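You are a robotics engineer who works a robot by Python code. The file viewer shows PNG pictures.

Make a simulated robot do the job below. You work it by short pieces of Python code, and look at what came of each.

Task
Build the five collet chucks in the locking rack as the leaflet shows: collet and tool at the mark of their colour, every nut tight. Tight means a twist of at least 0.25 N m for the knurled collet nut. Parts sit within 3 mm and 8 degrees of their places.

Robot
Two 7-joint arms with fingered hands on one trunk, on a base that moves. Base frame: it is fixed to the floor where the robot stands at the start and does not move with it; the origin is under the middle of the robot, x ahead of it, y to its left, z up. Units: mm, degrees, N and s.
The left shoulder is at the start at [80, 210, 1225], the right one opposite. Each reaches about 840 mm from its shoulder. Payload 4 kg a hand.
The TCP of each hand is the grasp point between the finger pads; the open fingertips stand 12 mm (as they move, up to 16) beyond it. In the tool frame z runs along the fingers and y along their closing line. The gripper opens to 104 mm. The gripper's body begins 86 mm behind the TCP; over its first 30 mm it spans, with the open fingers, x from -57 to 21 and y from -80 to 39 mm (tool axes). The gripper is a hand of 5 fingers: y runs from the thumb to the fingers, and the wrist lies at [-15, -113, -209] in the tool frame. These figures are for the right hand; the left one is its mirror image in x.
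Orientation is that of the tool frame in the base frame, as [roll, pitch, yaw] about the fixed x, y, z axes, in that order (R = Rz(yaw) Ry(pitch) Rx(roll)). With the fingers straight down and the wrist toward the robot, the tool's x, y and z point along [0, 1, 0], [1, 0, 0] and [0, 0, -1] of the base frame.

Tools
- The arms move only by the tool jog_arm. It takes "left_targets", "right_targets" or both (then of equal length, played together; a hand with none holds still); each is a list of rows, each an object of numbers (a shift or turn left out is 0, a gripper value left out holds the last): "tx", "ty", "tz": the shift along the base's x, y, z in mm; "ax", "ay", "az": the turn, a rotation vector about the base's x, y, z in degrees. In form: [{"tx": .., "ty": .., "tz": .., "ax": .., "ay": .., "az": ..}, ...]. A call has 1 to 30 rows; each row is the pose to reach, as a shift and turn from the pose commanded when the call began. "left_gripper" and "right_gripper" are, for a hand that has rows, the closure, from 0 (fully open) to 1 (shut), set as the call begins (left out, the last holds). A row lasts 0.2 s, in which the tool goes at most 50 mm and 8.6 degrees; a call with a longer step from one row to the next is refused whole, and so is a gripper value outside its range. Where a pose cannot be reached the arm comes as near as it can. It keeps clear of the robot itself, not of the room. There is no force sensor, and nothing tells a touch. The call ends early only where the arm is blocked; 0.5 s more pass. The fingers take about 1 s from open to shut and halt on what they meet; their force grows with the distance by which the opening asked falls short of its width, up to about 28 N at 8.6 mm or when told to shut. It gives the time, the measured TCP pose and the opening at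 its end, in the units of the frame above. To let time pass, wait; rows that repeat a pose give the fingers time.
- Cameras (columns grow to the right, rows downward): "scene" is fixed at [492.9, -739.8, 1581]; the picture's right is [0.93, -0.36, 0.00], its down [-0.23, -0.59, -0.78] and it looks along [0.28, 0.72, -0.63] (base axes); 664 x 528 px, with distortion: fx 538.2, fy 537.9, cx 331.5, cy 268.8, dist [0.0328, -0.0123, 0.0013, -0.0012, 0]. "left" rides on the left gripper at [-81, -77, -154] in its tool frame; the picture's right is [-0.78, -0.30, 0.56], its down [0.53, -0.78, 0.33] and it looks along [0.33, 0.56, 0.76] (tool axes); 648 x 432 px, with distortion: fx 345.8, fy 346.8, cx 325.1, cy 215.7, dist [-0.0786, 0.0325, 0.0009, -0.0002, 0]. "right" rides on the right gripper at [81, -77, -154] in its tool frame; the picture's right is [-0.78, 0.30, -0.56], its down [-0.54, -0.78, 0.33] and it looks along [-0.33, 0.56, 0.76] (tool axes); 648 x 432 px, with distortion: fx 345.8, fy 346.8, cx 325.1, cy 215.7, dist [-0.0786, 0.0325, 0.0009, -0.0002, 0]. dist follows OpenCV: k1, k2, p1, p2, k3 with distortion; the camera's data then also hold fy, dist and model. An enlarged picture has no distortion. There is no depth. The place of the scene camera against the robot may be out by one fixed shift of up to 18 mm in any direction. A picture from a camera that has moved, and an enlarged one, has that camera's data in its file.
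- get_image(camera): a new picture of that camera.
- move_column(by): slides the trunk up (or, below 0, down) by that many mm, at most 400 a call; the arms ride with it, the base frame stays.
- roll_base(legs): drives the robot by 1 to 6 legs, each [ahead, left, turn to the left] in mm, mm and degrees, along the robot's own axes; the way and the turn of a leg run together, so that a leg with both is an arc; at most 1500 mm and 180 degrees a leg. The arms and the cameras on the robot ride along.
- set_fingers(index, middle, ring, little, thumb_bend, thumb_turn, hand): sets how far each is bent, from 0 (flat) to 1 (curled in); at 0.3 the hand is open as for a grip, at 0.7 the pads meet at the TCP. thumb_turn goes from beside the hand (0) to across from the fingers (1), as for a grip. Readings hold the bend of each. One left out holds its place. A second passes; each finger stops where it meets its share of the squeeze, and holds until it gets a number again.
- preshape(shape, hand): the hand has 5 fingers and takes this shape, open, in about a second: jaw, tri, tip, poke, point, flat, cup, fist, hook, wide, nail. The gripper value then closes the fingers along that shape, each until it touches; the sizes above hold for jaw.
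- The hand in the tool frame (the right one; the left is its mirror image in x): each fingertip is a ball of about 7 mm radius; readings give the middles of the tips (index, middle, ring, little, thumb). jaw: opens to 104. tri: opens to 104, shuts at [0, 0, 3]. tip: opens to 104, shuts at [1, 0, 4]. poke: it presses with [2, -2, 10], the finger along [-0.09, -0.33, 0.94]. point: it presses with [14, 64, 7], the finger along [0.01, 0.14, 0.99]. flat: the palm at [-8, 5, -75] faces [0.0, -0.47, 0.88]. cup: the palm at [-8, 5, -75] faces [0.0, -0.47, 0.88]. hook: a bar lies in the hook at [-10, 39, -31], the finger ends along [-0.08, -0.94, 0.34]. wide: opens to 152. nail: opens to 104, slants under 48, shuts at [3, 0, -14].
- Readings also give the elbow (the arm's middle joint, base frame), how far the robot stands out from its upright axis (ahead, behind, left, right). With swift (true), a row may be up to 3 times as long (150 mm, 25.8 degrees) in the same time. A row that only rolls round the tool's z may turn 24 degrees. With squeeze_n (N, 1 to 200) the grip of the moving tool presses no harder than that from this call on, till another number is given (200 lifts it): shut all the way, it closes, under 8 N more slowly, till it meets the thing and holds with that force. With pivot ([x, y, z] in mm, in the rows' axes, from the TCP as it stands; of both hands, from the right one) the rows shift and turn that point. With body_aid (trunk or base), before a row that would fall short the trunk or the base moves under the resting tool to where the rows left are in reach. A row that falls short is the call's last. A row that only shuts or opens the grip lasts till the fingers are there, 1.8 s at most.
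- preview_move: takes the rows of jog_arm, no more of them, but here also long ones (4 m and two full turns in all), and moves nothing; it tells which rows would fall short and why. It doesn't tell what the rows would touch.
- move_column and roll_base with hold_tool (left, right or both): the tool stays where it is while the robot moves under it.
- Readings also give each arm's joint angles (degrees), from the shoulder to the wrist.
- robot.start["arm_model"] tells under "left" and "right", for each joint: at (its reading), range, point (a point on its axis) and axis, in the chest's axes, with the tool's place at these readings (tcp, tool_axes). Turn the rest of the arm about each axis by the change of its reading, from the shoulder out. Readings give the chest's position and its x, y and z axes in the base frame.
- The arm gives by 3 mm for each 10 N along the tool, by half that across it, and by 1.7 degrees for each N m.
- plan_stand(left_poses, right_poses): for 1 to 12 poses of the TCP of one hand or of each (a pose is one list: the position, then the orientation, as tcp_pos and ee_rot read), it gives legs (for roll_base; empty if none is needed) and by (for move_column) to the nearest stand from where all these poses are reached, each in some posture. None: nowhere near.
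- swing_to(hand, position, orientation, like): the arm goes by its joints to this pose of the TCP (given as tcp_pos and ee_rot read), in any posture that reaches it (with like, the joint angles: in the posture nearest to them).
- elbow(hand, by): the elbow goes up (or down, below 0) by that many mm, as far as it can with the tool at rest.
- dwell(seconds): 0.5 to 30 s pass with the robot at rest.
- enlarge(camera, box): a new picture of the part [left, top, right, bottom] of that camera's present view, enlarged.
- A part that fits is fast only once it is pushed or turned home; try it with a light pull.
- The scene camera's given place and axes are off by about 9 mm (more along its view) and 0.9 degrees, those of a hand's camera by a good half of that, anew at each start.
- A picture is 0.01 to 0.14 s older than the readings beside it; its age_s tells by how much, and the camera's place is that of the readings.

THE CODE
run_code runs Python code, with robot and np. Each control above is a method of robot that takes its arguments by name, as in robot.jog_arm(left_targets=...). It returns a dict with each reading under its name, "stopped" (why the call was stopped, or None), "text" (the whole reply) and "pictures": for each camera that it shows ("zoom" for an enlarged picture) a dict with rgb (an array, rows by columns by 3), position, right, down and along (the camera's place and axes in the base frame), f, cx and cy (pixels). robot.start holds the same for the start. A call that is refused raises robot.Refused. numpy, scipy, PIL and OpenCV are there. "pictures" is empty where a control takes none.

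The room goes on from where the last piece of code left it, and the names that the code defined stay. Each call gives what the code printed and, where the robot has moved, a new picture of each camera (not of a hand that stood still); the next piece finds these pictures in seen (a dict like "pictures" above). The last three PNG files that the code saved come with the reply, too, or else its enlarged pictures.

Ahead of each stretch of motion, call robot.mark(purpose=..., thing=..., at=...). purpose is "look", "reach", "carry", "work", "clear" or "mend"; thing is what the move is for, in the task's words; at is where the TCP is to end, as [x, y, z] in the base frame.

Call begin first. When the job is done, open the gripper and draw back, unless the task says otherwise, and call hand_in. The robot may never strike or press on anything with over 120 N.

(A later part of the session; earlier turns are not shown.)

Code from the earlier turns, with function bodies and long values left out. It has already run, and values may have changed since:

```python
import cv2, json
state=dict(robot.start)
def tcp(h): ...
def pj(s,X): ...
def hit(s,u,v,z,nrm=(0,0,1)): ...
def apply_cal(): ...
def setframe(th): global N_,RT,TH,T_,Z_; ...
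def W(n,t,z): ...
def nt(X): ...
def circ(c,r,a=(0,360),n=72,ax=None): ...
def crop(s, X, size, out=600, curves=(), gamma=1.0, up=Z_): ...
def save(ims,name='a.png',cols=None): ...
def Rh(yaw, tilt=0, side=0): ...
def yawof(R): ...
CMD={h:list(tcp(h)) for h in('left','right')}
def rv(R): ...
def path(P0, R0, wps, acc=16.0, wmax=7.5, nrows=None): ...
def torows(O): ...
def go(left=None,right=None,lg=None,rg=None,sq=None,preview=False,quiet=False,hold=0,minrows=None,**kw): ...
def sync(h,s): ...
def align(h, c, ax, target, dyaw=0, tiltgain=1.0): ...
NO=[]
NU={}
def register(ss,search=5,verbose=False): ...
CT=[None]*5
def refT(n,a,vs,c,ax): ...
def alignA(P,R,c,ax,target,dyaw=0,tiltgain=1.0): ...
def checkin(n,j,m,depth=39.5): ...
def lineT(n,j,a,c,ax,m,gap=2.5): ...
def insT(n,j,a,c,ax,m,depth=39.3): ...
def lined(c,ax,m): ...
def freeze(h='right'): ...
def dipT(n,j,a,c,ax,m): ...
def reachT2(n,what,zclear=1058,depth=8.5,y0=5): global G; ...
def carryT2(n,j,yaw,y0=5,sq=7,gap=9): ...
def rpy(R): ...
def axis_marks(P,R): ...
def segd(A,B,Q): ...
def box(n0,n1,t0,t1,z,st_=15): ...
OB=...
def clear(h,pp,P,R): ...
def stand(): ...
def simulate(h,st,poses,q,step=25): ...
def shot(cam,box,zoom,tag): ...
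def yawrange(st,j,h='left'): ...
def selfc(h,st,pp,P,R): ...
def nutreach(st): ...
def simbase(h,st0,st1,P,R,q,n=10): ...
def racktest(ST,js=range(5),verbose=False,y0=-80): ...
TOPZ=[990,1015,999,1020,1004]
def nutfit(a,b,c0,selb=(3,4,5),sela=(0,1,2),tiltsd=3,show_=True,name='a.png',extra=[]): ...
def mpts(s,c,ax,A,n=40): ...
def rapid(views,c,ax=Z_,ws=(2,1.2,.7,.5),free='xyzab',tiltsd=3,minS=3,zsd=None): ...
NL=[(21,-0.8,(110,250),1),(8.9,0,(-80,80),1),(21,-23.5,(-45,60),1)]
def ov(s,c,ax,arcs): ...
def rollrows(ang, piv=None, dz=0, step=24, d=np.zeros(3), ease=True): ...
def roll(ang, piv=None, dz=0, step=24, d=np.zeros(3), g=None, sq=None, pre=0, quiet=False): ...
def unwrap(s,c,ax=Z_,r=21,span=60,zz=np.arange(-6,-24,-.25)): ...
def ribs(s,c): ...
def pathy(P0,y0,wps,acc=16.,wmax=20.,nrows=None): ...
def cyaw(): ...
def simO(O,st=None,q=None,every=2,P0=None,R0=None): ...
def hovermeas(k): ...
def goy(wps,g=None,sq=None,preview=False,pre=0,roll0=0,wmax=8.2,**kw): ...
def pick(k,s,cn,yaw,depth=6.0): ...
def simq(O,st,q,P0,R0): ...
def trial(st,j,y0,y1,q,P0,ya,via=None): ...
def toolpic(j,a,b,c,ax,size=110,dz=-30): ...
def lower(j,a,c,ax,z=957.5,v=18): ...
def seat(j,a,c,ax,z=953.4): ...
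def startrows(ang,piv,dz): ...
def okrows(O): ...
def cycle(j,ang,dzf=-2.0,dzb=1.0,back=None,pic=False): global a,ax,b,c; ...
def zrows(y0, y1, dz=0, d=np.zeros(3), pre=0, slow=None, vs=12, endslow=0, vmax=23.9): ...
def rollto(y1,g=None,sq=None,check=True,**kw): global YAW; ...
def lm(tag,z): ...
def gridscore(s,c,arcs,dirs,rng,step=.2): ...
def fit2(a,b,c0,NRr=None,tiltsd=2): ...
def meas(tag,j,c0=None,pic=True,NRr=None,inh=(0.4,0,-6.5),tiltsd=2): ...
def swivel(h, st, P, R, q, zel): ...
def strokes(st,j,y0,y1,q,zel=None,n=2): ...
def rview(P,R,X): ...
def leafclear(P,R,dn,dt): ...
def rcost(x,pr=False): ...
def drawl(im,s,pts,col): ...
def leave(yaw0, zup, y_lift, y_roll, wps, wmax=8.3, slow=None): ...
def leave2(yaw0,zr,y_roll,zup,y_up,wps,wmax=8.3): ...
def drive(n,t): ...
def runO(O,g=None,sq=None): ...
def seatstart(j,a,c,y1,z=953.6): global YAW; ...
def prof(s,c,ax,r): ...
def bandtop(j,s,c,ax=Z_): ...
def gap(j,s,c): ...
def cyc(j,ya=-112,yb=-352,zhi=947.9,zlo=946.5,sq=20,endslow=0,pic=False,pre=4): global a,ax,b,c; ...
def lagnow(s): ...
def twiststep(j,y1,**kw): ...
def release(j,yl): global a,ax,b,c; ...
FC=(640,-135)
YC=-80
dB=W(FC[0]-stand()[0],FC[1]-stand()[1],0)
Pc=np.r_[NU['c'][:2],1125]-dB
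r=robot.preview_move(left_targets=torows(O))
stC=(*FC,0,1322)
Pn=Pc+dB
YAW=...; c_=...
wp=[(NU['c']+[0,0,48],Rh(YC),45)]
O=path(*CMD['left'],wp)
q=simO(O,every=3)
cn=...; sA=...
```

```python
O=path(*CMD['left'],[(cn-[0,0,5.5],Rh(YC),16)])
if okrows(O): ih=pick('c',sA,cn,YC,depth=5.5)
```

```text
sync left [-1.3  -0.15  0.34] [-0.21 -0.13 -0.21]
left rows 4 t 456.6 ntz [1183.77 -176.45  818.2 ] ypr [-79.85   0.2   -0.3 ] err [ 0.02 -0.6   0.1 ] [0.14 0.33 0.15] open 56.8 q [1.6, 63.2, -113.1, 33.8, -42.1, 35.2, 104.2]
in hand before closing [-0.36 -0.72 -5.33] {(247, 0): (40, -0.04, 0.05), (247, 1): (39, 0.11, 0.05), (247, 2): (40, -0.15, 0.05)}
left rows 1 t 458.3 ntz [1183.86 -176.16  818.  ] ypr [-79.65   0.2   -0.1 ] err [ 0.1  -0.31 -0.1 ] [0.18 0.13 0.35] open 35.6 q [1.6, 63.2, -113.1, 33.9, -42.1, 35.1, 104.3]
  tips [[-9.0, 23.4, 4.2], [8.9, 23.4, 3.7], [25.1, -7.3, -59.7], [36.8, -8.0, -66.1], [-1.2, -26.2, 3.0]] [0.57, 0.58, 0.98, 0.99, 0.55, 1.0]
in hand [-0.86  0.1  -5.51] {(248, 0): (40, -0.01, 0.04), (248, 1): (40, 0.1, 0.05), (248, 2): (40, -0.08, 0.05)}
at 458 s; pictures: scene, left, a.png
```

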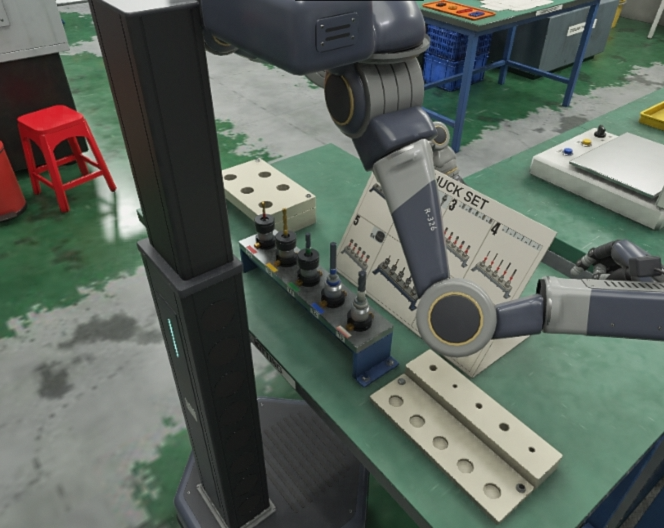

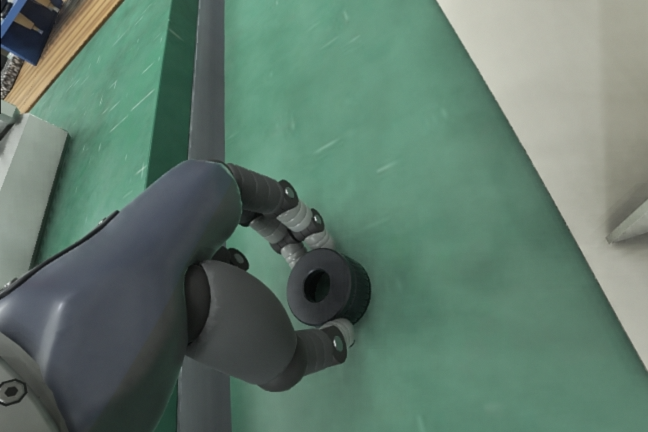

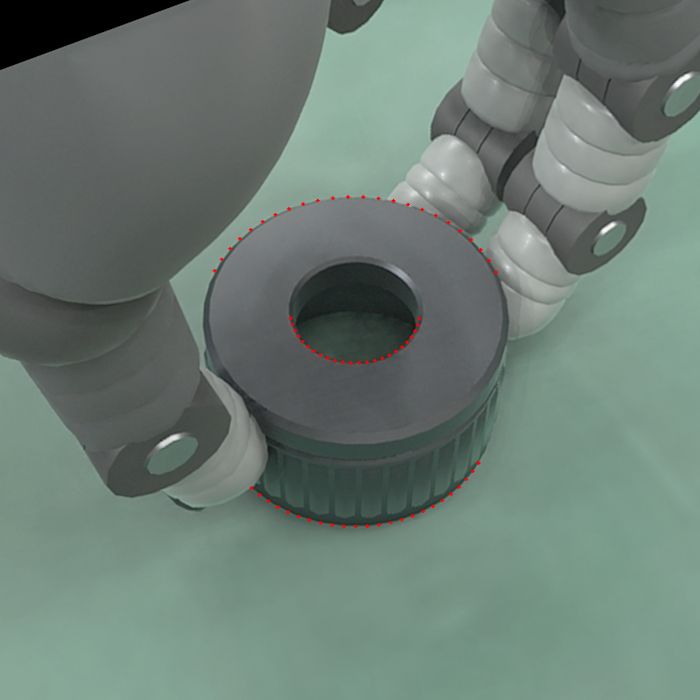

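```python
j=3;AXS=[np.r_[(CT[k][:2]+NO[k][:2])/2,0] for k in range(5)]
robot.mark(purpose='carry',thing='collet nut',at=[float(x) for x in AXS[j]+[0,0,949]])
P0=CMD['left'][0];YAW=YC
O=pathy(P0,YAW,[(np.r_[P0[:2],960]+W(5,0,0),YC-3,45,30),(np.r_[P0[:2],1122]+W(-10,0,0),-105,45)],wmax=8.2);q=simO(O,every=3)
if runO(O):
    drive(440,nt(AXS[j])[1]+6)
    P0=CMD['left'][0];YAW=cyaw();Ph=AXS[j]+[0,0,TOPZ[j]+27]
    Oc=pathy(P0,YAW,[(W(900,-265,1115),-135,45,60),(Ph+W(25,-3,28),-185,45,20),(Ph,-195,20)],wmax=8.2);q=simO(Oc,every=4)
    if runO(Oc):
        YAW=-195
        a,b,c,ax=meas('hover T4',j,inh=ih,pic=False);toolpic(j,a,b,c,ax)
```

```text
0 [1184. -176.  834.] -80 err 0 [   3.   63. -107.   35.  -50.   38.  107.] elbow [ 988.  109. 1199.] (63, 'cam', 'leaf') 182
   3 [1188. -176.  953.] -83 err 0 [  12.   74. -100.   53.  -66.   47.  125.] elbow [ 998.  153. 1248.] (53, 'cam', 'leaf') 204
   6 [1177. -176. 1083.] -100 err 0 [ 12.  84. -87.  55. -64.  69. 117.] elbow [1007.  154. 1296.] (159, 'cam', 'leaf') 212
   8 [1174. -176. 1122.] -105 err 0 [ 10.  87. -84.  53. -63.  77. 114.] elbow [1010.  147. 1312.] (197, 'cam', 'leaf') 212
left rows 9 t 460.5 ntz [1175.32 -176.09 1122.8 ] ypr [-104.55    0.1     0.1 ] err [ 1.56 -0.24  0.8 ] [ 0.07 -0.12  0.45] open 34.5 q [9.9, 99.1, -106.6, 55.1, -37.8, 66.7, 108.1]
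  elbow [1008.76  146.29 1383.2 ]
base [ 439.58 -236.21    0.35 1329.1 ] t 462.8 t: 462.8
left ntz [ 972.41 -277.41 1123.  ] ypr [-104.45    0.2     0.  ] open 34.5 q [9.8, 99.0, -106.6, 55.1, -37.8, 66.7, 108.1] elbow [ 809.76   45.46 1383.1 ]
right ntz [ 735.32 -688.01 1056.6 ] ypr [ 35.58 -19.91  32.78] open 32.7 q [96.8, 49.3, -52.4, 63.7, 102.6, -115.8, -60.1] elbow [ 483.06 -661.48 1123.2 ]
   0 [ 964. -276. 1122.] -108 err 0 [   9.   95. -100.   53.  -45.   72.  107.] elbow [ 806.   43. 1359.] (138, 'wrist', 'leaf') 209
   4 [ 893. -264. 1112.] -137 err 0 [  9.  89. -90.  59. -54.  88.  91.] elbow [ 807.   42. 1324.] (143, 'wrist', 'leaf') 211
   8 [ 811. -251. 1087.] -170 err 0 [  7.  89. -96.  71. -53.  95.  74.] elbow [ 810.   31. 1328.] (166, 'wrist', 'leaf') 208
   12 [ 752. -242. 1053.] 167 err 0 [   2.   89. -103.   80.  -56.   94.   62.] elbow [ 813.    7. 1331.] (122, 'wrist', 'tools') 202
   13 [ 747. -241. 1047.] 165 err 0 [   2.   89. -104.   81.  -56.   94.   61.] elbow [ 814.    4. 1329.] (115, 'wrist', 'tools') 201
left rows 14 t 466.0 ntz [ 748.56 -241.16 1047.3 ] ypr [165.45  -0.2    0.2 ] err [2.02 0.05 0.3 ] [-0.21  0.37  0.45] open 34.5 q [1.6, 92.5, -107.7, 82.0, -51.8, 90.6, 59.5]
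  elbow [ 819.89    4.19 1349.2 ]
matched [5, 98] [5, 98] pruned 2 table z 799.63 rack z 885.88
frame moved [-0.01 -0.01  0.01]
nut [ 749.27 -240.33 1053.36] off [2.75 0.89] tilt [0.37 0.13] in hand [-0.78  0.   -5.48] [-0.02 -0.09] fit 174 (np.float64(0.42), np.float64(0.97)) side z 1053.19 over nose 121.77
  tips [-9.0, 23.4, 4.2] [8.9, 23.4, 3.7] [-1.2, -26.2, 3.0] hand [ 749.05 -241.1  1047.89] [165.5   -0.24   0.21]
at 466 s; pictures: scene, right, left, a.png
```

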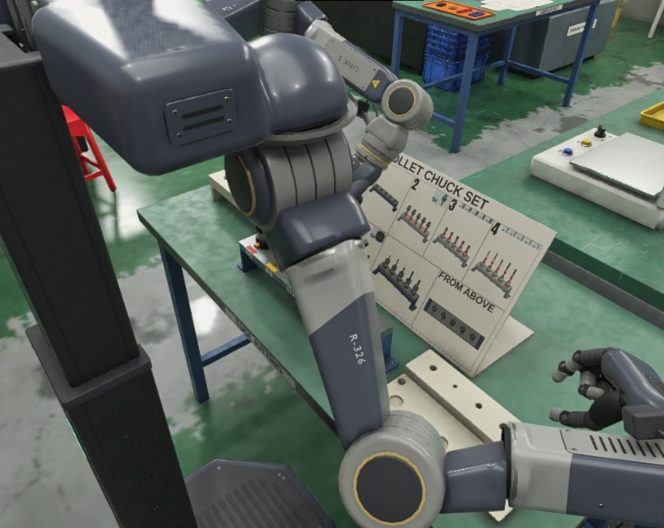

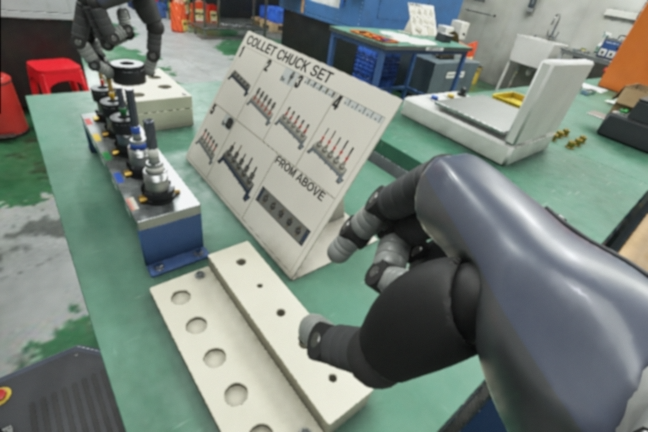

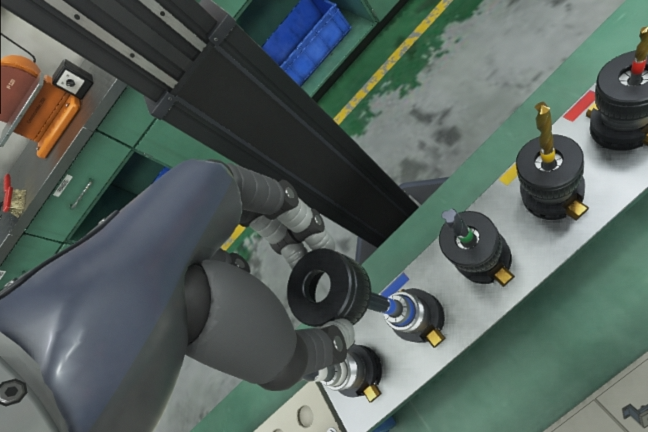

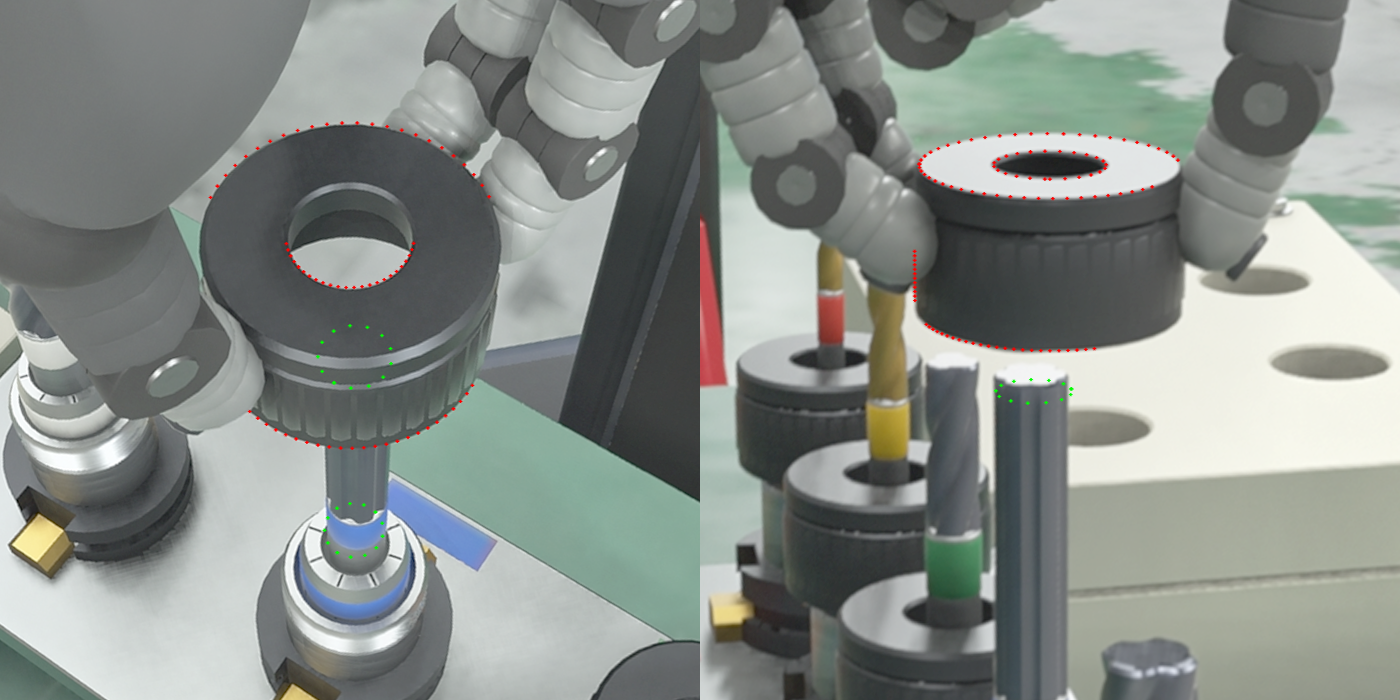

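```python
def enter(j,a,c,ax,off=np.zeros(3)):
    sync('left',a);A=np.r_[(CT[j][:2]+NO[j][:2])/2,0]+off
    P1,R1=align('left',c,ax,A+[0,0,TOPZ[j]+26],tiltgain=.5);P2=P1+[0,0,-17]
    return go(left=[(P1,R1,10,4),(P2,R1,12)])
r=enter(j,a,c,ax,W(-.3,.2,0))
a,b,c,ax=meas('in T4',j,inh=ih,pic=False);toolpic(j,a,b,c,ax,90,-15)
```

```text
sync left [2.52 0.11 0.89] [-0.21  0.4   0.5 ]
left rows 3 t 467.0 ntz [ 745.6  -241.63 1023.4 ] ypr [165.55   0.4   -0.1 ] err [-0.42  0.15 -0.12] [ 0.07 -0.5   0.05] open 34.5 q [0.9, 89.9, -109.9, 81.6, -54.2, 87.8, 59.2]
matched [4, 99] [4, 100] pruned 3 table z 799.64 rack z 885.87
frame moved [-0.02  0.    0.  ]
nut [ 746.31 -240.73 1027.86] off [-0.2   0.47] tilt [-0.2   0.13] in hand [-0.88 -0.23 -5.57] [-0.2  -0.11] fit 146 (np.float64(0.61), np.float64(0.56)) side z 1027.20 over nose 96.27
  tips [-9.0, 23.4, 4.2] [8.9, 23.4, 3.7] [-1.2, -26.2, 3.0] hand [ 745.9  -241.53 1022.29] [165.52   0.33  -0.12]
at 467 s; pictures: scene, left, a.png
```

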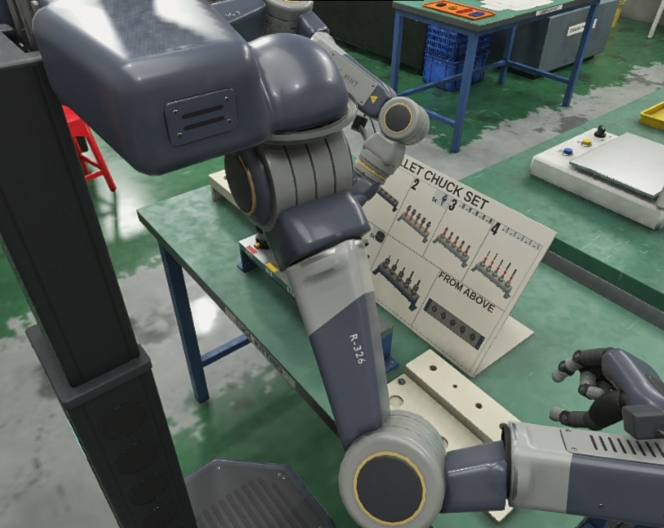

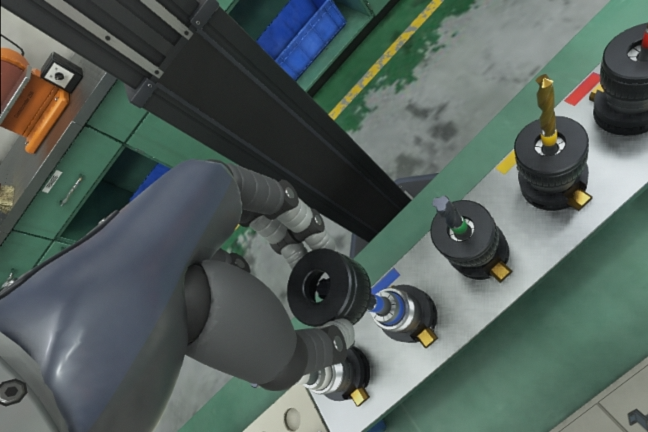

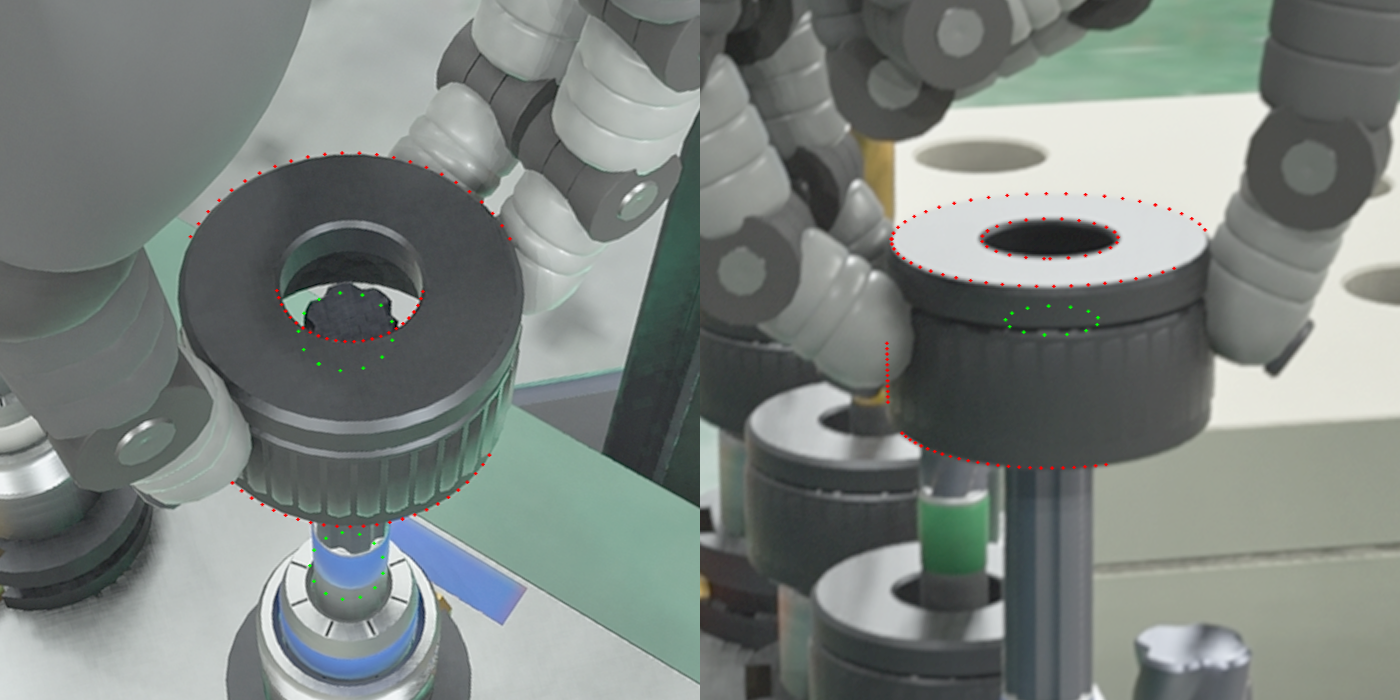

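```python
def slide(j,a,c,off=np.zeros(3),z=957.6):
    sync('left',a);A=np.r_[(CT[j][:2]+NO[j][:2])/2,0]+off;P0,R=CMD['left'];P2=P0+(A+[0,0,z]-c)
    return go(left=[(P0+[0,0,-10],R,7,3),(P2,R,16)])
r=slide(j,a,c,W(0,.2,0))
a,b,c,ax=meas('low T4',j,inh=ih,pic=False)
a2=shot('left',[120,150,400,360],4,'palm');apply_cal()
A=AXS[j];ex=[(circ(A+[0,0,1019.6],6,n=14),(0,255,0))]
save([crop(a2,A+[0,0,1005],80,700,ex,gamma=.6),crop(b,A+[0,0,995],130,700,ex,gamma=.6)])
```

```text
sync left [-0.12  0.25 -1.24] [ 0.11 -0.44  0.02]
left rows 6 t 468.6 ntz [ 745.1 -241.9  951.8] ypr [165.55   0.4   -0.1 ] err [-1.   -0.1  -0.23] [-0.04 -0.06  0.03] open 34.5 q [-1.6, 81.9, -115.1, 75.7, -59.2, 82.6, 55.1]
matched [3, 95] [3, 98] pruned 1 table z 799.63 rack z 885.86
frame moved [-0.02  0.   -0.01]
nut [ 746.24 -240.97  957.41] off [-0.26  0.23] tilt [-0.33 -0.15] in hand [-1.28 -0.38 -5.67] [ 0.12 -0.09] fit 133 (np.float64(0.47), np.float64(0.53)) side z 956.65 over nose 25.82
  tips [-9.0, 23.4, 4.2] [8.9, 23.4, 3.7] [-1.2, -26.2, 3.0] hand [ 745.59 -242.11  951.74] [165.54   0.38  -0.1 ]
at 469 s; pictures: scene, left, a.png
```

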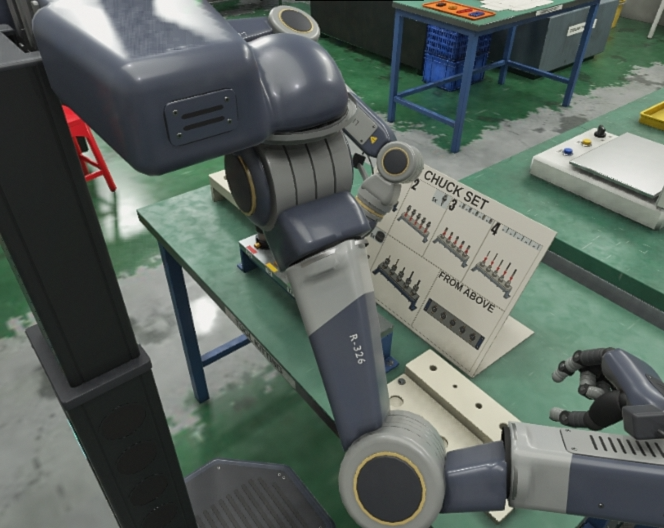

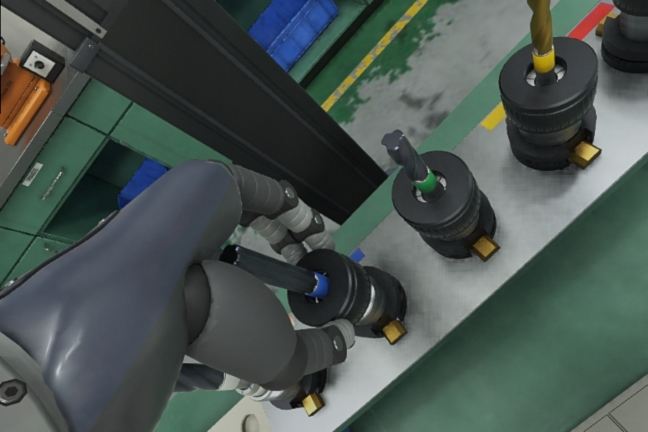

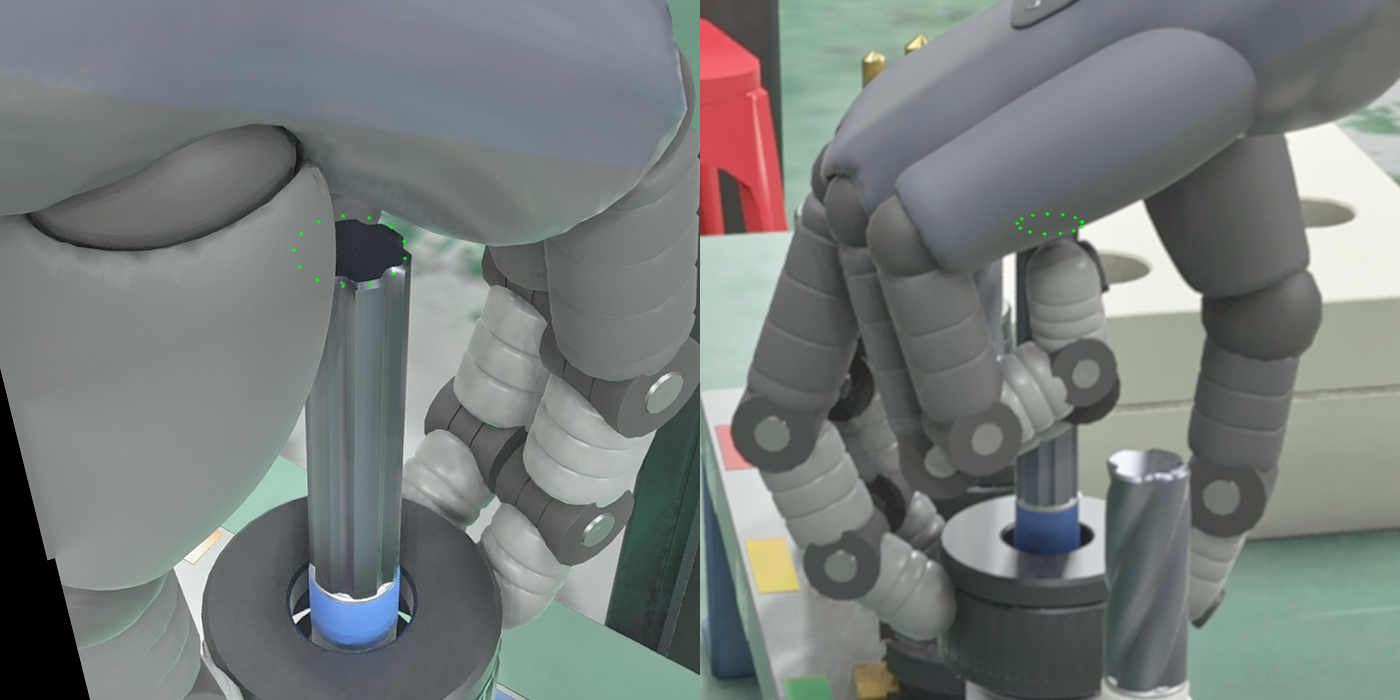

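```python
seatstart(j,a,c,-352,z=954.0)
a,b,c,ax=meas('end T4',j,c0=AXS[j]+[0,0,954.9],pic=False);g_,z_=gap(j,b,c);ZN=[z_];GP=[g_];print(GP,ZN,g_+z_,nt(CMD['left'][0]))
def palmpic():
    a2=shot('left',[120,150,400,360],4,'palm');apply_cal();A=AXS[j];ex=[(circ(A+[0,0,TOPZ[j]-.4],3+j,n=14),(0,255,0))]
    save([crop(a2,A+[0,0,995],100,700,ex,gamma=.6),crop(b,A+[0,0,985],130,700,ex,gamma=.6)])
palmpic()
```

```text
sync left [-0.52 -0.31 -0.29] [-0.03 -0.04  0.03]
left rows 14 t 471.9 ntz [ 746.86 -240.55  949.  ] ypr [8.05 0.   0.2 ] err [ 0.21 -0.66  1.07] [ 0.36 -0.33 -0.49] open 34.1 q [-17.2, 92.5, -135.6, 113.7, -129.7, 80.3, -25.5]
  elbow [ 806.43  -98.49 1353.9 ]
matched [35, 98] [35, 98] pruned 1 table z 799.64 rack z 885.86
frame moved [0.   0.01 0.01]
nut [ 746.33 -241.55  955.27] off [-0.17 -0.36] tilt [0.08 0.07] in hand [-1.47 -0.07 -6.25] [0.38 0.11] fit 104 (np.float64(0.6), np.float64(0.56)) side z 954.90 over nose 23.68
  tips [-9.0, 23.4, 4.2] [8.9, 23.4, 3.7] [0.0, -26.2, 2.8] hand [ 746.18 -240.05  949.03] [ 8.17 -0.01  0.32]
[9.8] [np.float64(955.0550395985055)] 964.8550395985054 [ 746.65 -239.89  947.93]
at 472 s; pictures: scene, left, a.png
```

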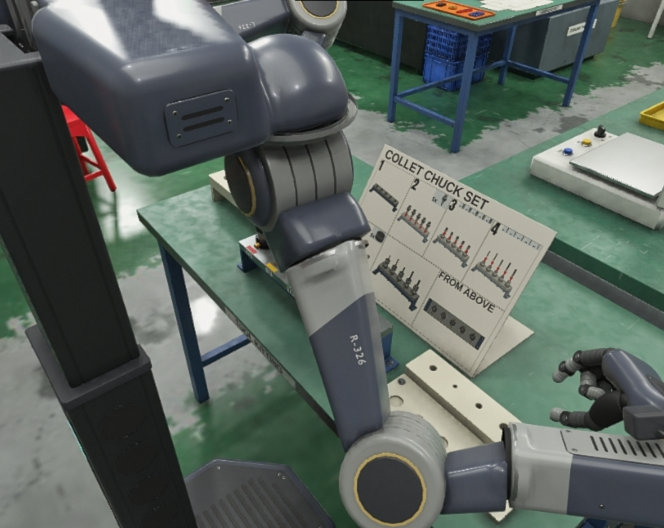

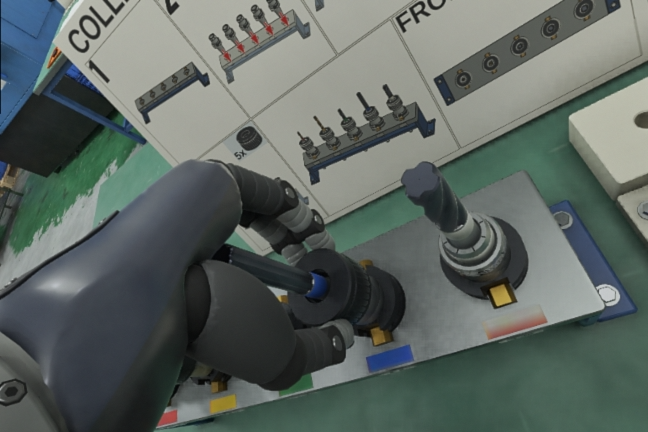

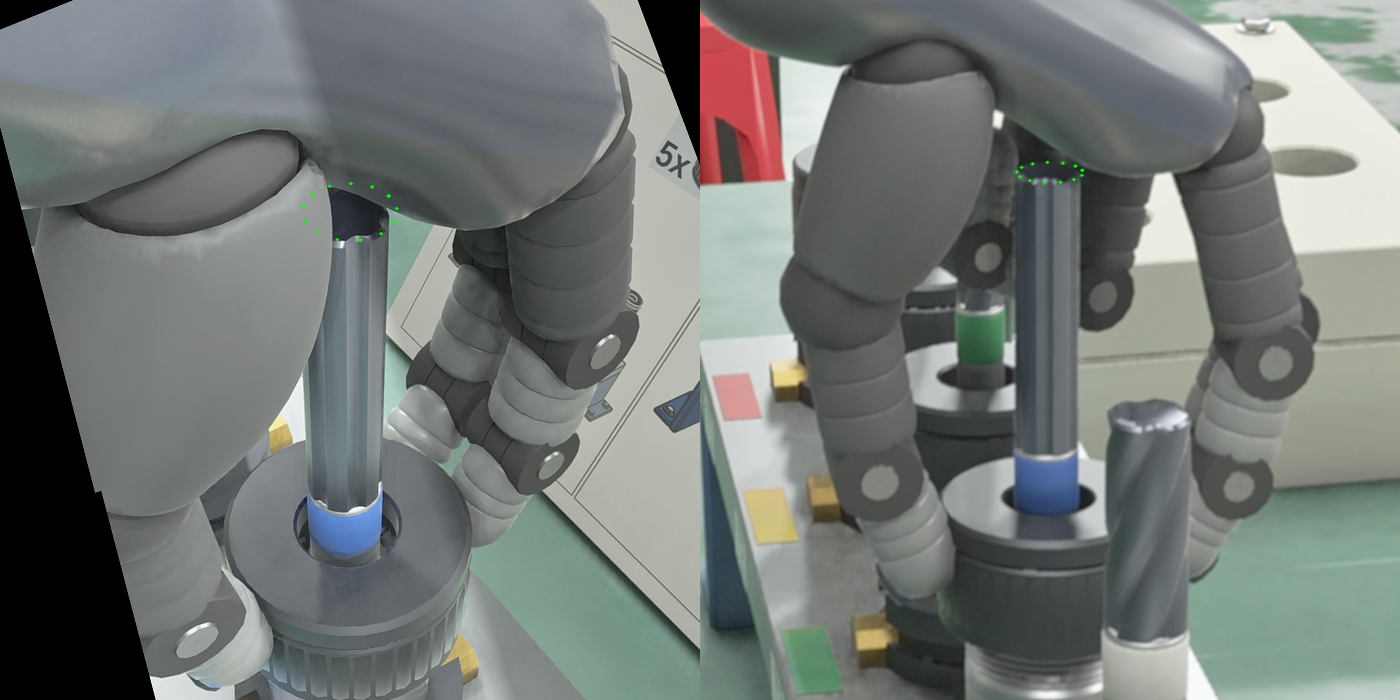

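```python
for k in range(3):
    if not cyc(j,ya=-105,yb=-362,sq=13,zhi=949.2,zlo=947.7): break
palmpic()
```

```text
to -105 rows 14 dt 3.5 ntz [ 747.2  -241.17  949.5 ] yaw [-104.35    0.4     0.1 ] err [ 0.42 -0.83  0.3 ] [-0.03 -0.2   0.11] open 55.0 tips [[-8.7, 34.9, 3.9], [8.9, 35.0, 3.9], [-0.3, -35.9, 3.4]] q [32.6, 75.0, -116.7, 104.9, -89.0, 37.6, 140.6]
to -362 rows 16 dt 3.5 ntz [ 746.87 -240.87  949.7 ] yaw [-1.75  0.5   0.2 ] err [ 0.09 -0.52  2.  ] [ 0.31  0.12 -0.29] open 32.5 tips [[-9.4, 23.3, 3.7], [9.2, 22.8, 4.2], [0.1, -26.0, 3.4]] q [-15.0, 93.8, -138.1, 116.5, -136.9, 76.0, -30.5]
matched [34, 97] [33, 96] pruned 1 table z 799.64 rack z 885.86
frame moved [-0.01  0.    0.  ]
nut [ 746.56 -240.51  952.9 ] off [0.06 0.68] tilt [-0.68  0.88] in hand [ 0.07 -0.3  -3.79] [ 1.1  -1.15] fit 123 (np.float64(0.59), np.float64(0.52)) side z 953.43 over nose 21.30
  tips [-9.4, 23.3, 3.7] [9.2, 22.8, 4.2] [0.1, -26.0, 3.4] hand [ 746.83 -240.57  949.1 ] [-1.72  0.44  0.24]
Z [955.06 953.94] gap [9.8, 11.0] band z 964.94 lag -0.26
to -105 rows 14 dt 3.3 ntz [ 747.09 -240.83  949.6 ] yaw [-104.35    0.3     0.1 ] err [ 0.45 -0.23  0.4 ] [-0.12 -0.18  0.11] open 55.3 tips [[-9.0, 34.7, 3.2], [9.2, 34.9, 3.3], [-0.3, -36.1, 2.8]] q [33.2, 74.1, -115.6, 105.1, -89.6, 39.1, 140.7]
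to -362 rows 16 dt 3.5 ntz [ 746.62 -241.    949.4 ] yaw [-2.05  0.1   0.3 ] err [-0.02 -0.41  1.7 ] [ 0.4  -0.29 -0.59] open 33.8 tips [[-9.0, 23.5, 3.5], [8.2, 23.6, 4.0], [-0.5, -25.4, 2.5]] q [-16.1, 95.0, -138.8, 116.9, -136.3, 75.5, -29.7]
matched [35, 100] [35, 98] pruned 2 table z 799.65 rack z 885.87
frame moved [-0.  0.  0.]
nut [ 746.57 -240.01  951.48] off [0.07 1.17] tilt [-0.75  0.49] in hand [ 1.41  0.06 -2.41] [ 0.81 -0.88] fit 132 (np.float64(0.59), np.float64(0.5)) side z 952.51 over nose 19.88
  tips [-9.0, 23.5, 3.5] [8.2, 23.6, 4.0] [-0.5, -25.4, 2.5] hand [ 746.46 -241.4   949.06] [-1.87  0.11  0.34]
Z [955.06 953.94 952.17] gap [9.8, 11.0, 13.1] band z 965.27 lag -0.42
to -105 rows 14 dt 3.2 ntz [ 746.69 -240.08  950.5 ] yaw [-104.35    0.5    -0.3 ] err [0.04 0.51 1.3 ] [0.17 0.16 0.11] open 54.8 tips [[-9.0, 35.2, 3.5], [8.0, 35.2, 3.9], [-1.9, -36.2, 3.6]] q [33.7, 72.5, -115.1, 104.5, -90.7, 40.3, 140.4]
to -362 rows 16 dt 3.6 ntz [ 746.65 -239.86  949.4 ] yaw [-1.55  0.2   0.3 ] err [0.01 0.73 1.7 ] [ 0.4  -0.19 -0.09] open 34.0 tips [[-7.9, 24.0, 4.6], [8.8, 23.2, 4.4], [-0.3, -26.0, 2.8]] q [-15.9, 94.3, -139.0, 116.4, -136.8, 75.4, -29.4]
matched [33, 99] [33, 97] pruned 2 table z 799.65 rack z 885.87
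frame moved [-0.  0.  0.]
nut [ 746.5  -240.89  951.89] off [-0.    0.29] tilt [0.39 0.44] in hand [-0.63 -0.08 -3.31] [0.62 0.09] fit 107 (np.float64(0.6), np.float64(0.55)) side z 951.94 over nose 20.28
  tips [-7.9, 24.0, 4.6] [8.8, 23.2, 4.4] [-0.3, -26.0, 2.8] hand [ 746.59 -240.25  948.57] [-1.68  0.29  0.17]
Z [955.06 953.94 952.17 952.05] gap [9.8, 11.0, 13.1, 12.9] band z 964.95 lag -0.22
at 492 s; pictures: scene, left, a.png
```

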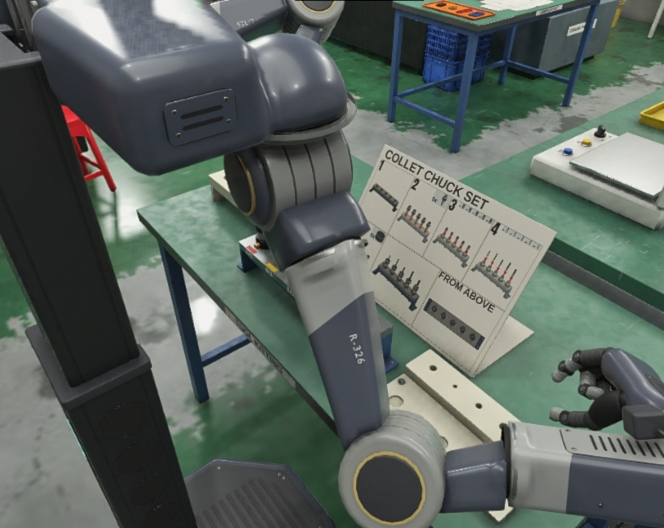

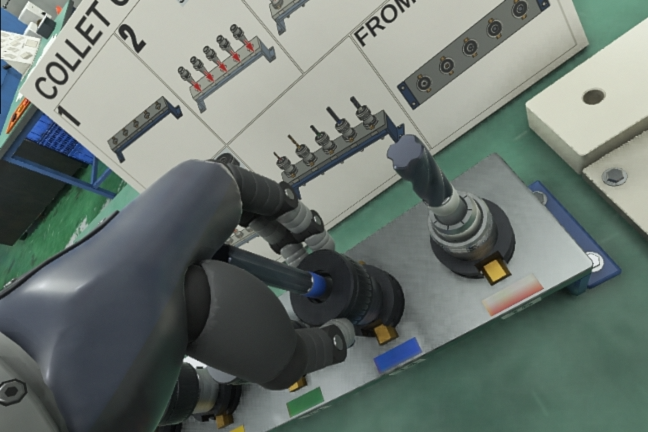

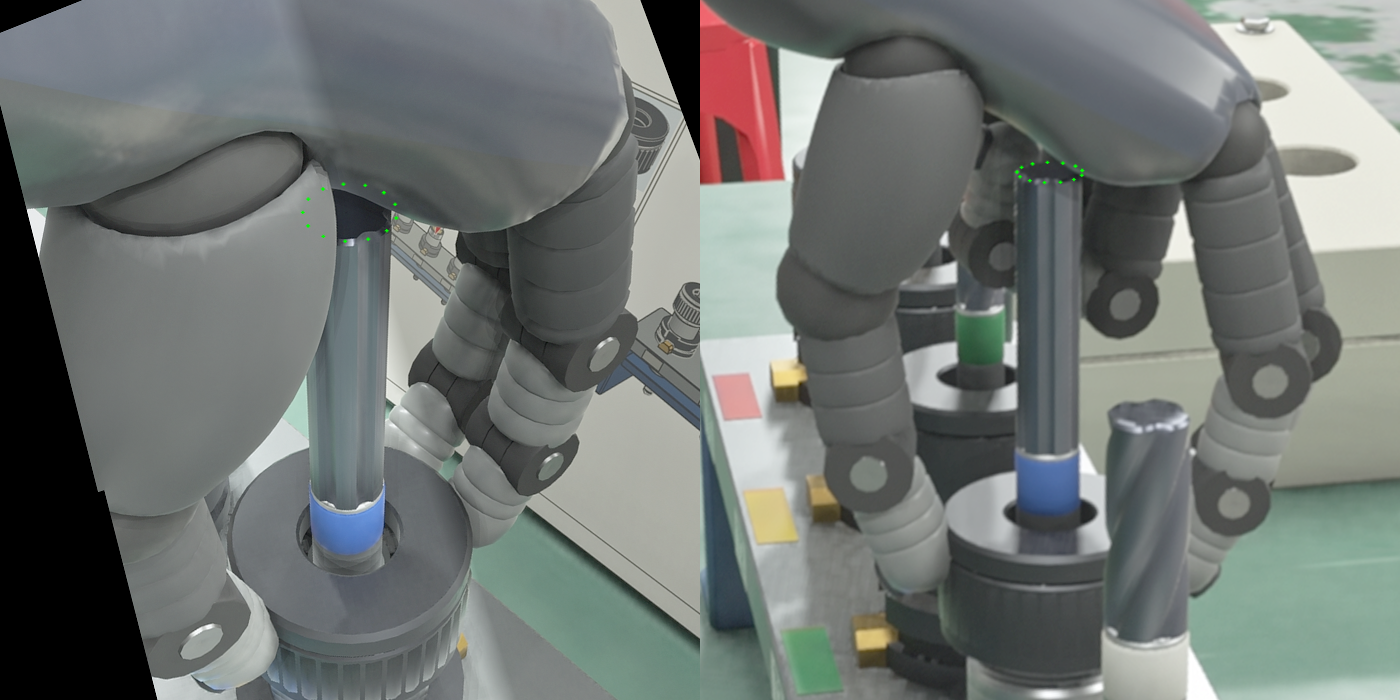

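```python
GP[2]=12.0;ZN[2]=953.0
for k in range(2):
    cyc(j,ya=-105,yb=-362,sq=13,zhi=948.8,zlo=947.2)
    if np.linalg.norm((c-AXS[j])[:2])>2.5 or state['left_opening']<28: break
palmpic()
```

```text
to -105 rows 14 dt 3.3 ntz [ 746.35 -240.18  949.  ] yaw [-104.25    0.4     0.  ] err [-0.27  0.78  0.2 ] [-0.   -0.11  0.21] open 54.9 tips [[-7.9, 35.2, 3.5], [8.7, 34.9, 4.3], [-0.5, -36.3, 2.8]] q [33.8, 71.8, -114.7, 104.6, -91.8, 40.9, 141.0]
to -362 rows 16 dt 3.5 ntz [ 746.6  -240.37  948.2 ] yaw [-1.95  0.5   0.2 ] err [-0.01  0.6   1.  ] [ 0.31  0.12 -0.49] open 34.0 tips [[-9.2, 24.5, 3.9], [9.2, 23.9, 4.1], [0.4, -25.9, 3.0]] q [-15.7, 93.5, -139.1, 115.9, -137.3, 75.3, -29.7]
matched [33, 98] [34, 97] pruned 3 table z 799.66 rack z 885.87
frame moved [-0.01 -0.    0.  ]
nut [ 746.91 -240.74  949.87] off [0.41 0.43] tilt [-1.35  1.72] in hand [ 0.13  0.07 -1.62] [ 1.86 -1.86] fit 110 (np.float64(0.53), np.float64(0.51)) side z 950.22 over nose 18.26
  tips [-9.2, 24.5, 3.9] [9.2, 23.9, 4.1] [0.4, -25.9, 3.0] hand [ 746.82 -240.87  948.25] [-1.79  0.45  0.19]
Z [955.06 953.94 953.   952.05 950.49] gap [9.8, 11.0, 12.0, 12.9, 14.3] band z 964.79 lag -0.33
to -105 rows 14 dt 3.2 ntz [ 745.77 -241.06  948.7 ] yaw [-104.55    0.3    -0.4 ] err [-0.84 -0.09 -0.1 ] [ 0.    0.31 -0.09] open 54.9 tips [[-9.2, 34.9, 4.4], [8.1, 34.6, 3.9], [-0.4, -34.7, 3.1]] q [34.1, 71.3, -114.6, 104.3, -91.5, 41.2, 140.0]
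to -362 rows 16 dt 3.5 ntz [ 747.43 -243.54  950.3 ] yaw [-1.75  0.2  -0.  ] err [ 0.81 -2.57  3.1 ] [ 0.1  -0.18 -0.29] open 34.0 tips [[-9.0, 22.0, 4.1], [8.3, 23.2, 2.8], [-0.1, -25.9, 2.9]] q [-16.0, 94.2, -138.9, 116.2, -136.9, 75.4, -29.3]
matched [36, 98] [35, 100] pruned 2 table z 799.66 rack z 885.87
frame moved [-0. -0.  0.]
nut [ 747.17 -240.65  948.36] off [0.67 0.53] tilt [-0.46  0.49] in hand [2.02 0.1  0.22] [ 0.49 -0.62] fit 128 (np.float64(0.53), np.float64(0.5)) side z 948.90 over nose 16.75
  tips [-9.0, 22.0, 4.1] [8.3, 23.2, 2.8] [-0.1, -25.9, 2.9] hand [ 747.01 -242.66  948.58] [-1.65  0.15  0.01]
Z [955.06 953.94 953.   952.05 950.49 948.59] gap [9.8, 11.0, 12.0, 12.9, 14.3, 16.2] band z 964.79 lag -0.20
at 506 s; pictures: scene, a.png
```

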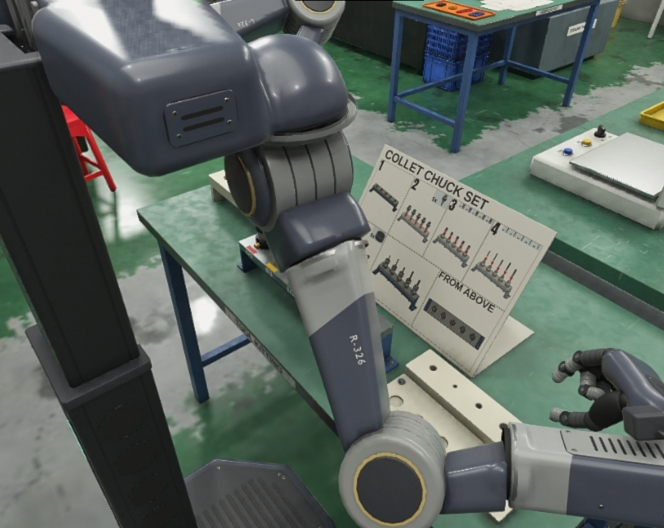

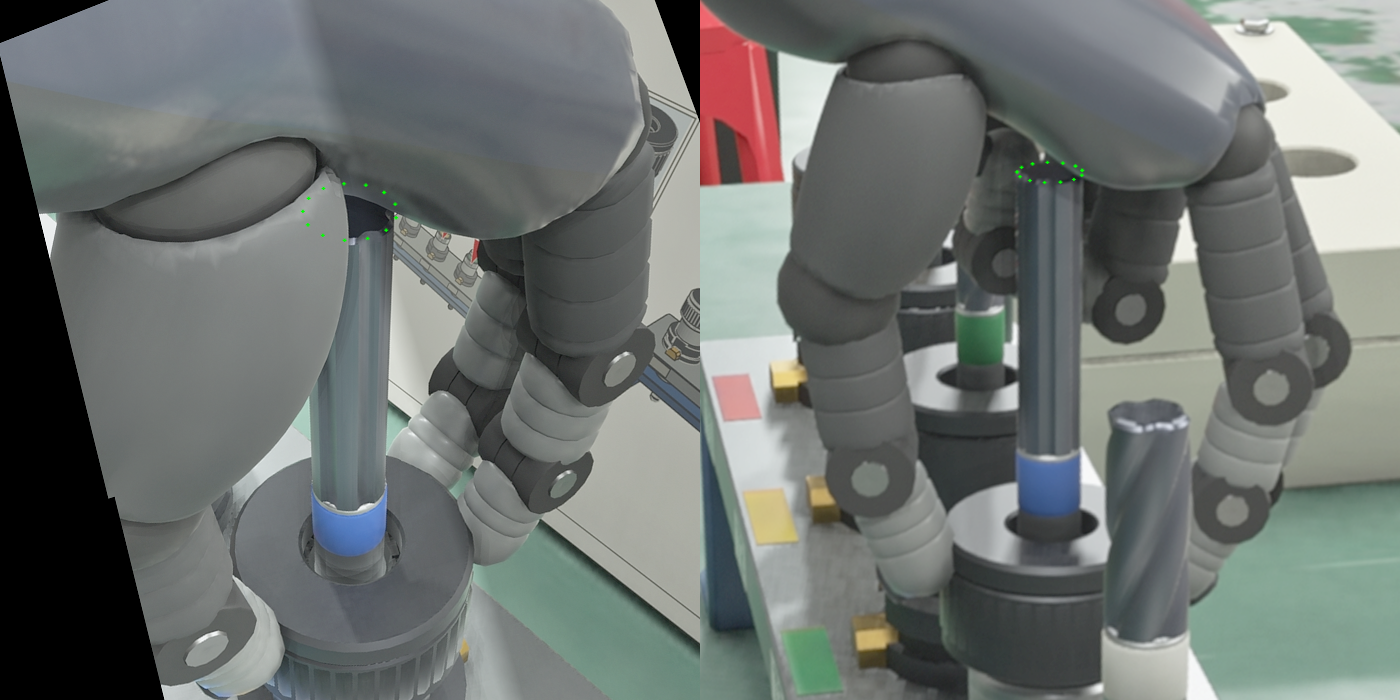

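```python
rollto(-225,g=.47,pre=2,dz=947.3-CMD['left'][0][2],d=W(0,.3,0))
s1=twiststep(j,-335,g=1.0,sq=200,pre=4,dz=-.8)
save([crop(s1,AXS[j]+[0,0,945],100,600,gamma=.6)])
```

```text
to -225 rows 9 dt 2.2 ntz [ 746.71 -240.71  948.8 ] yaw [135.85  -0.1    0.  ] err [ 0.09 -0.05  1.5 ] [0.26 0.41 0.31] open 55.0 tips [[-9.4, 35.2, 3.5], [7.5, 34.9, 3.3], [0.3, -36.0, 3.7]] q [-7.9, 75.6, -107.6, 73.6, -76.1, 98.2, 38.5]
to -335 rows 16 dt 3.7 ntz [ 747.44 -240.72  947.8 ] yaw [25.65  0.2   0.2 ] err [ 0.82 -0.06  1.3 ] [ 0.35 -0.03  0.11] open 28.6 tips [[-8.3, 23.1, 4.3], [10.6, 20.6, 3.8], [-4.0, -25.3, 2.8]] q [-18.2, 88.5, -129.8, 107.0, -119.3, 87.5, -18.6]
matched [24] [23] pruned 0 table z 799.66 rack z 885.87
frame moved [ 0.01  0.01 -0.  ]
    twist nut [ 746.91 -241.29  949.5 ] in hand [-1.02 -0.62 -2.13] hand [ 747.02 -240.1   947.37] {'world': 5.75, 'inhand': 0.03, 'yaw': 25.72, 'S': 0.8} 63
   lag 0.18
at 512 s; pictures: scene, left, a.png
```

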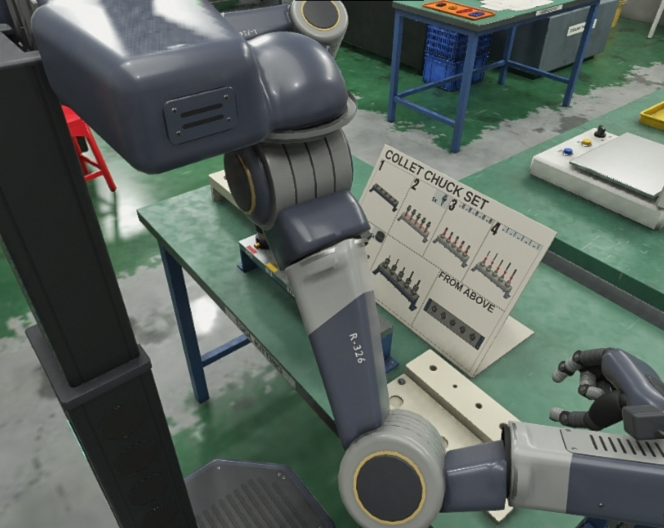

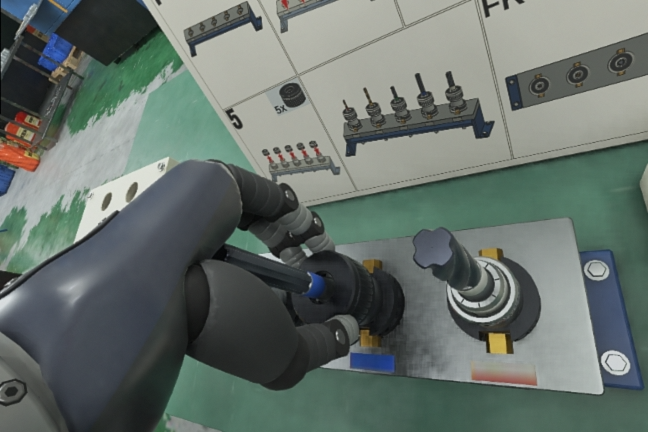

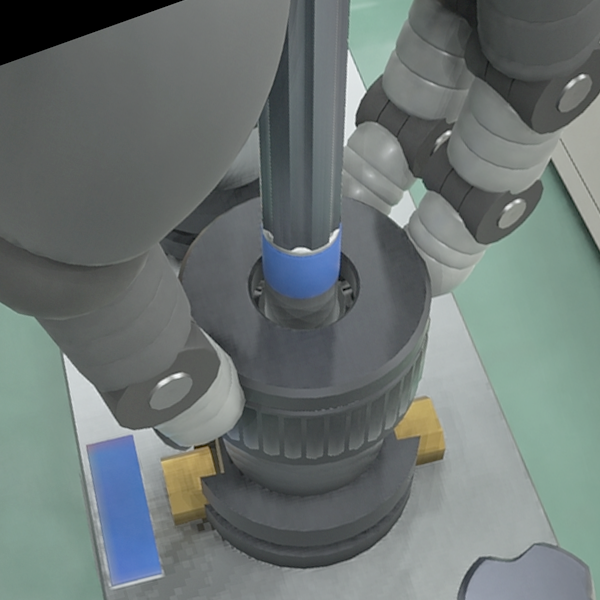

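```python
s1=twiststep(j,-352)
save([crop(s1,AXS[j]+[0,0,945],100,600,gamma=.6)])
```

```text
to -352 rows 3 dt 1.0 ntz [ 747.78 -240.62  947.8 ] yaw [9.15 0.3  0.1 ] err [1.17 0.05 1.3 ] [ 0.21 -0.04  0.61] open 28.7 tips [[-8.3, 23.1, 4.3], [10.1, 21.1, 4.1], [-3.0, -24.7, 2.0]] q [-16.8, 91.5, -135.2, 112.9, -129.8, 80.7, -25.3]
matched [21] [21] pruned 0 table z 799.66 rack z 885.87
frame moved [0.01 0.01 0.  ]
    twist nut [ 746.75 -241.4   949.5 ] in hand [-1.01 -0.52 -2.09] hand [ 747.09 -240.32  947.41] {'world': 0.1, 'inhand': 0.94, 'yaw': 9.17, 'S': 0.8} 63
   lag 0.62
at 513 s; pictures: scene, left, a.png
```

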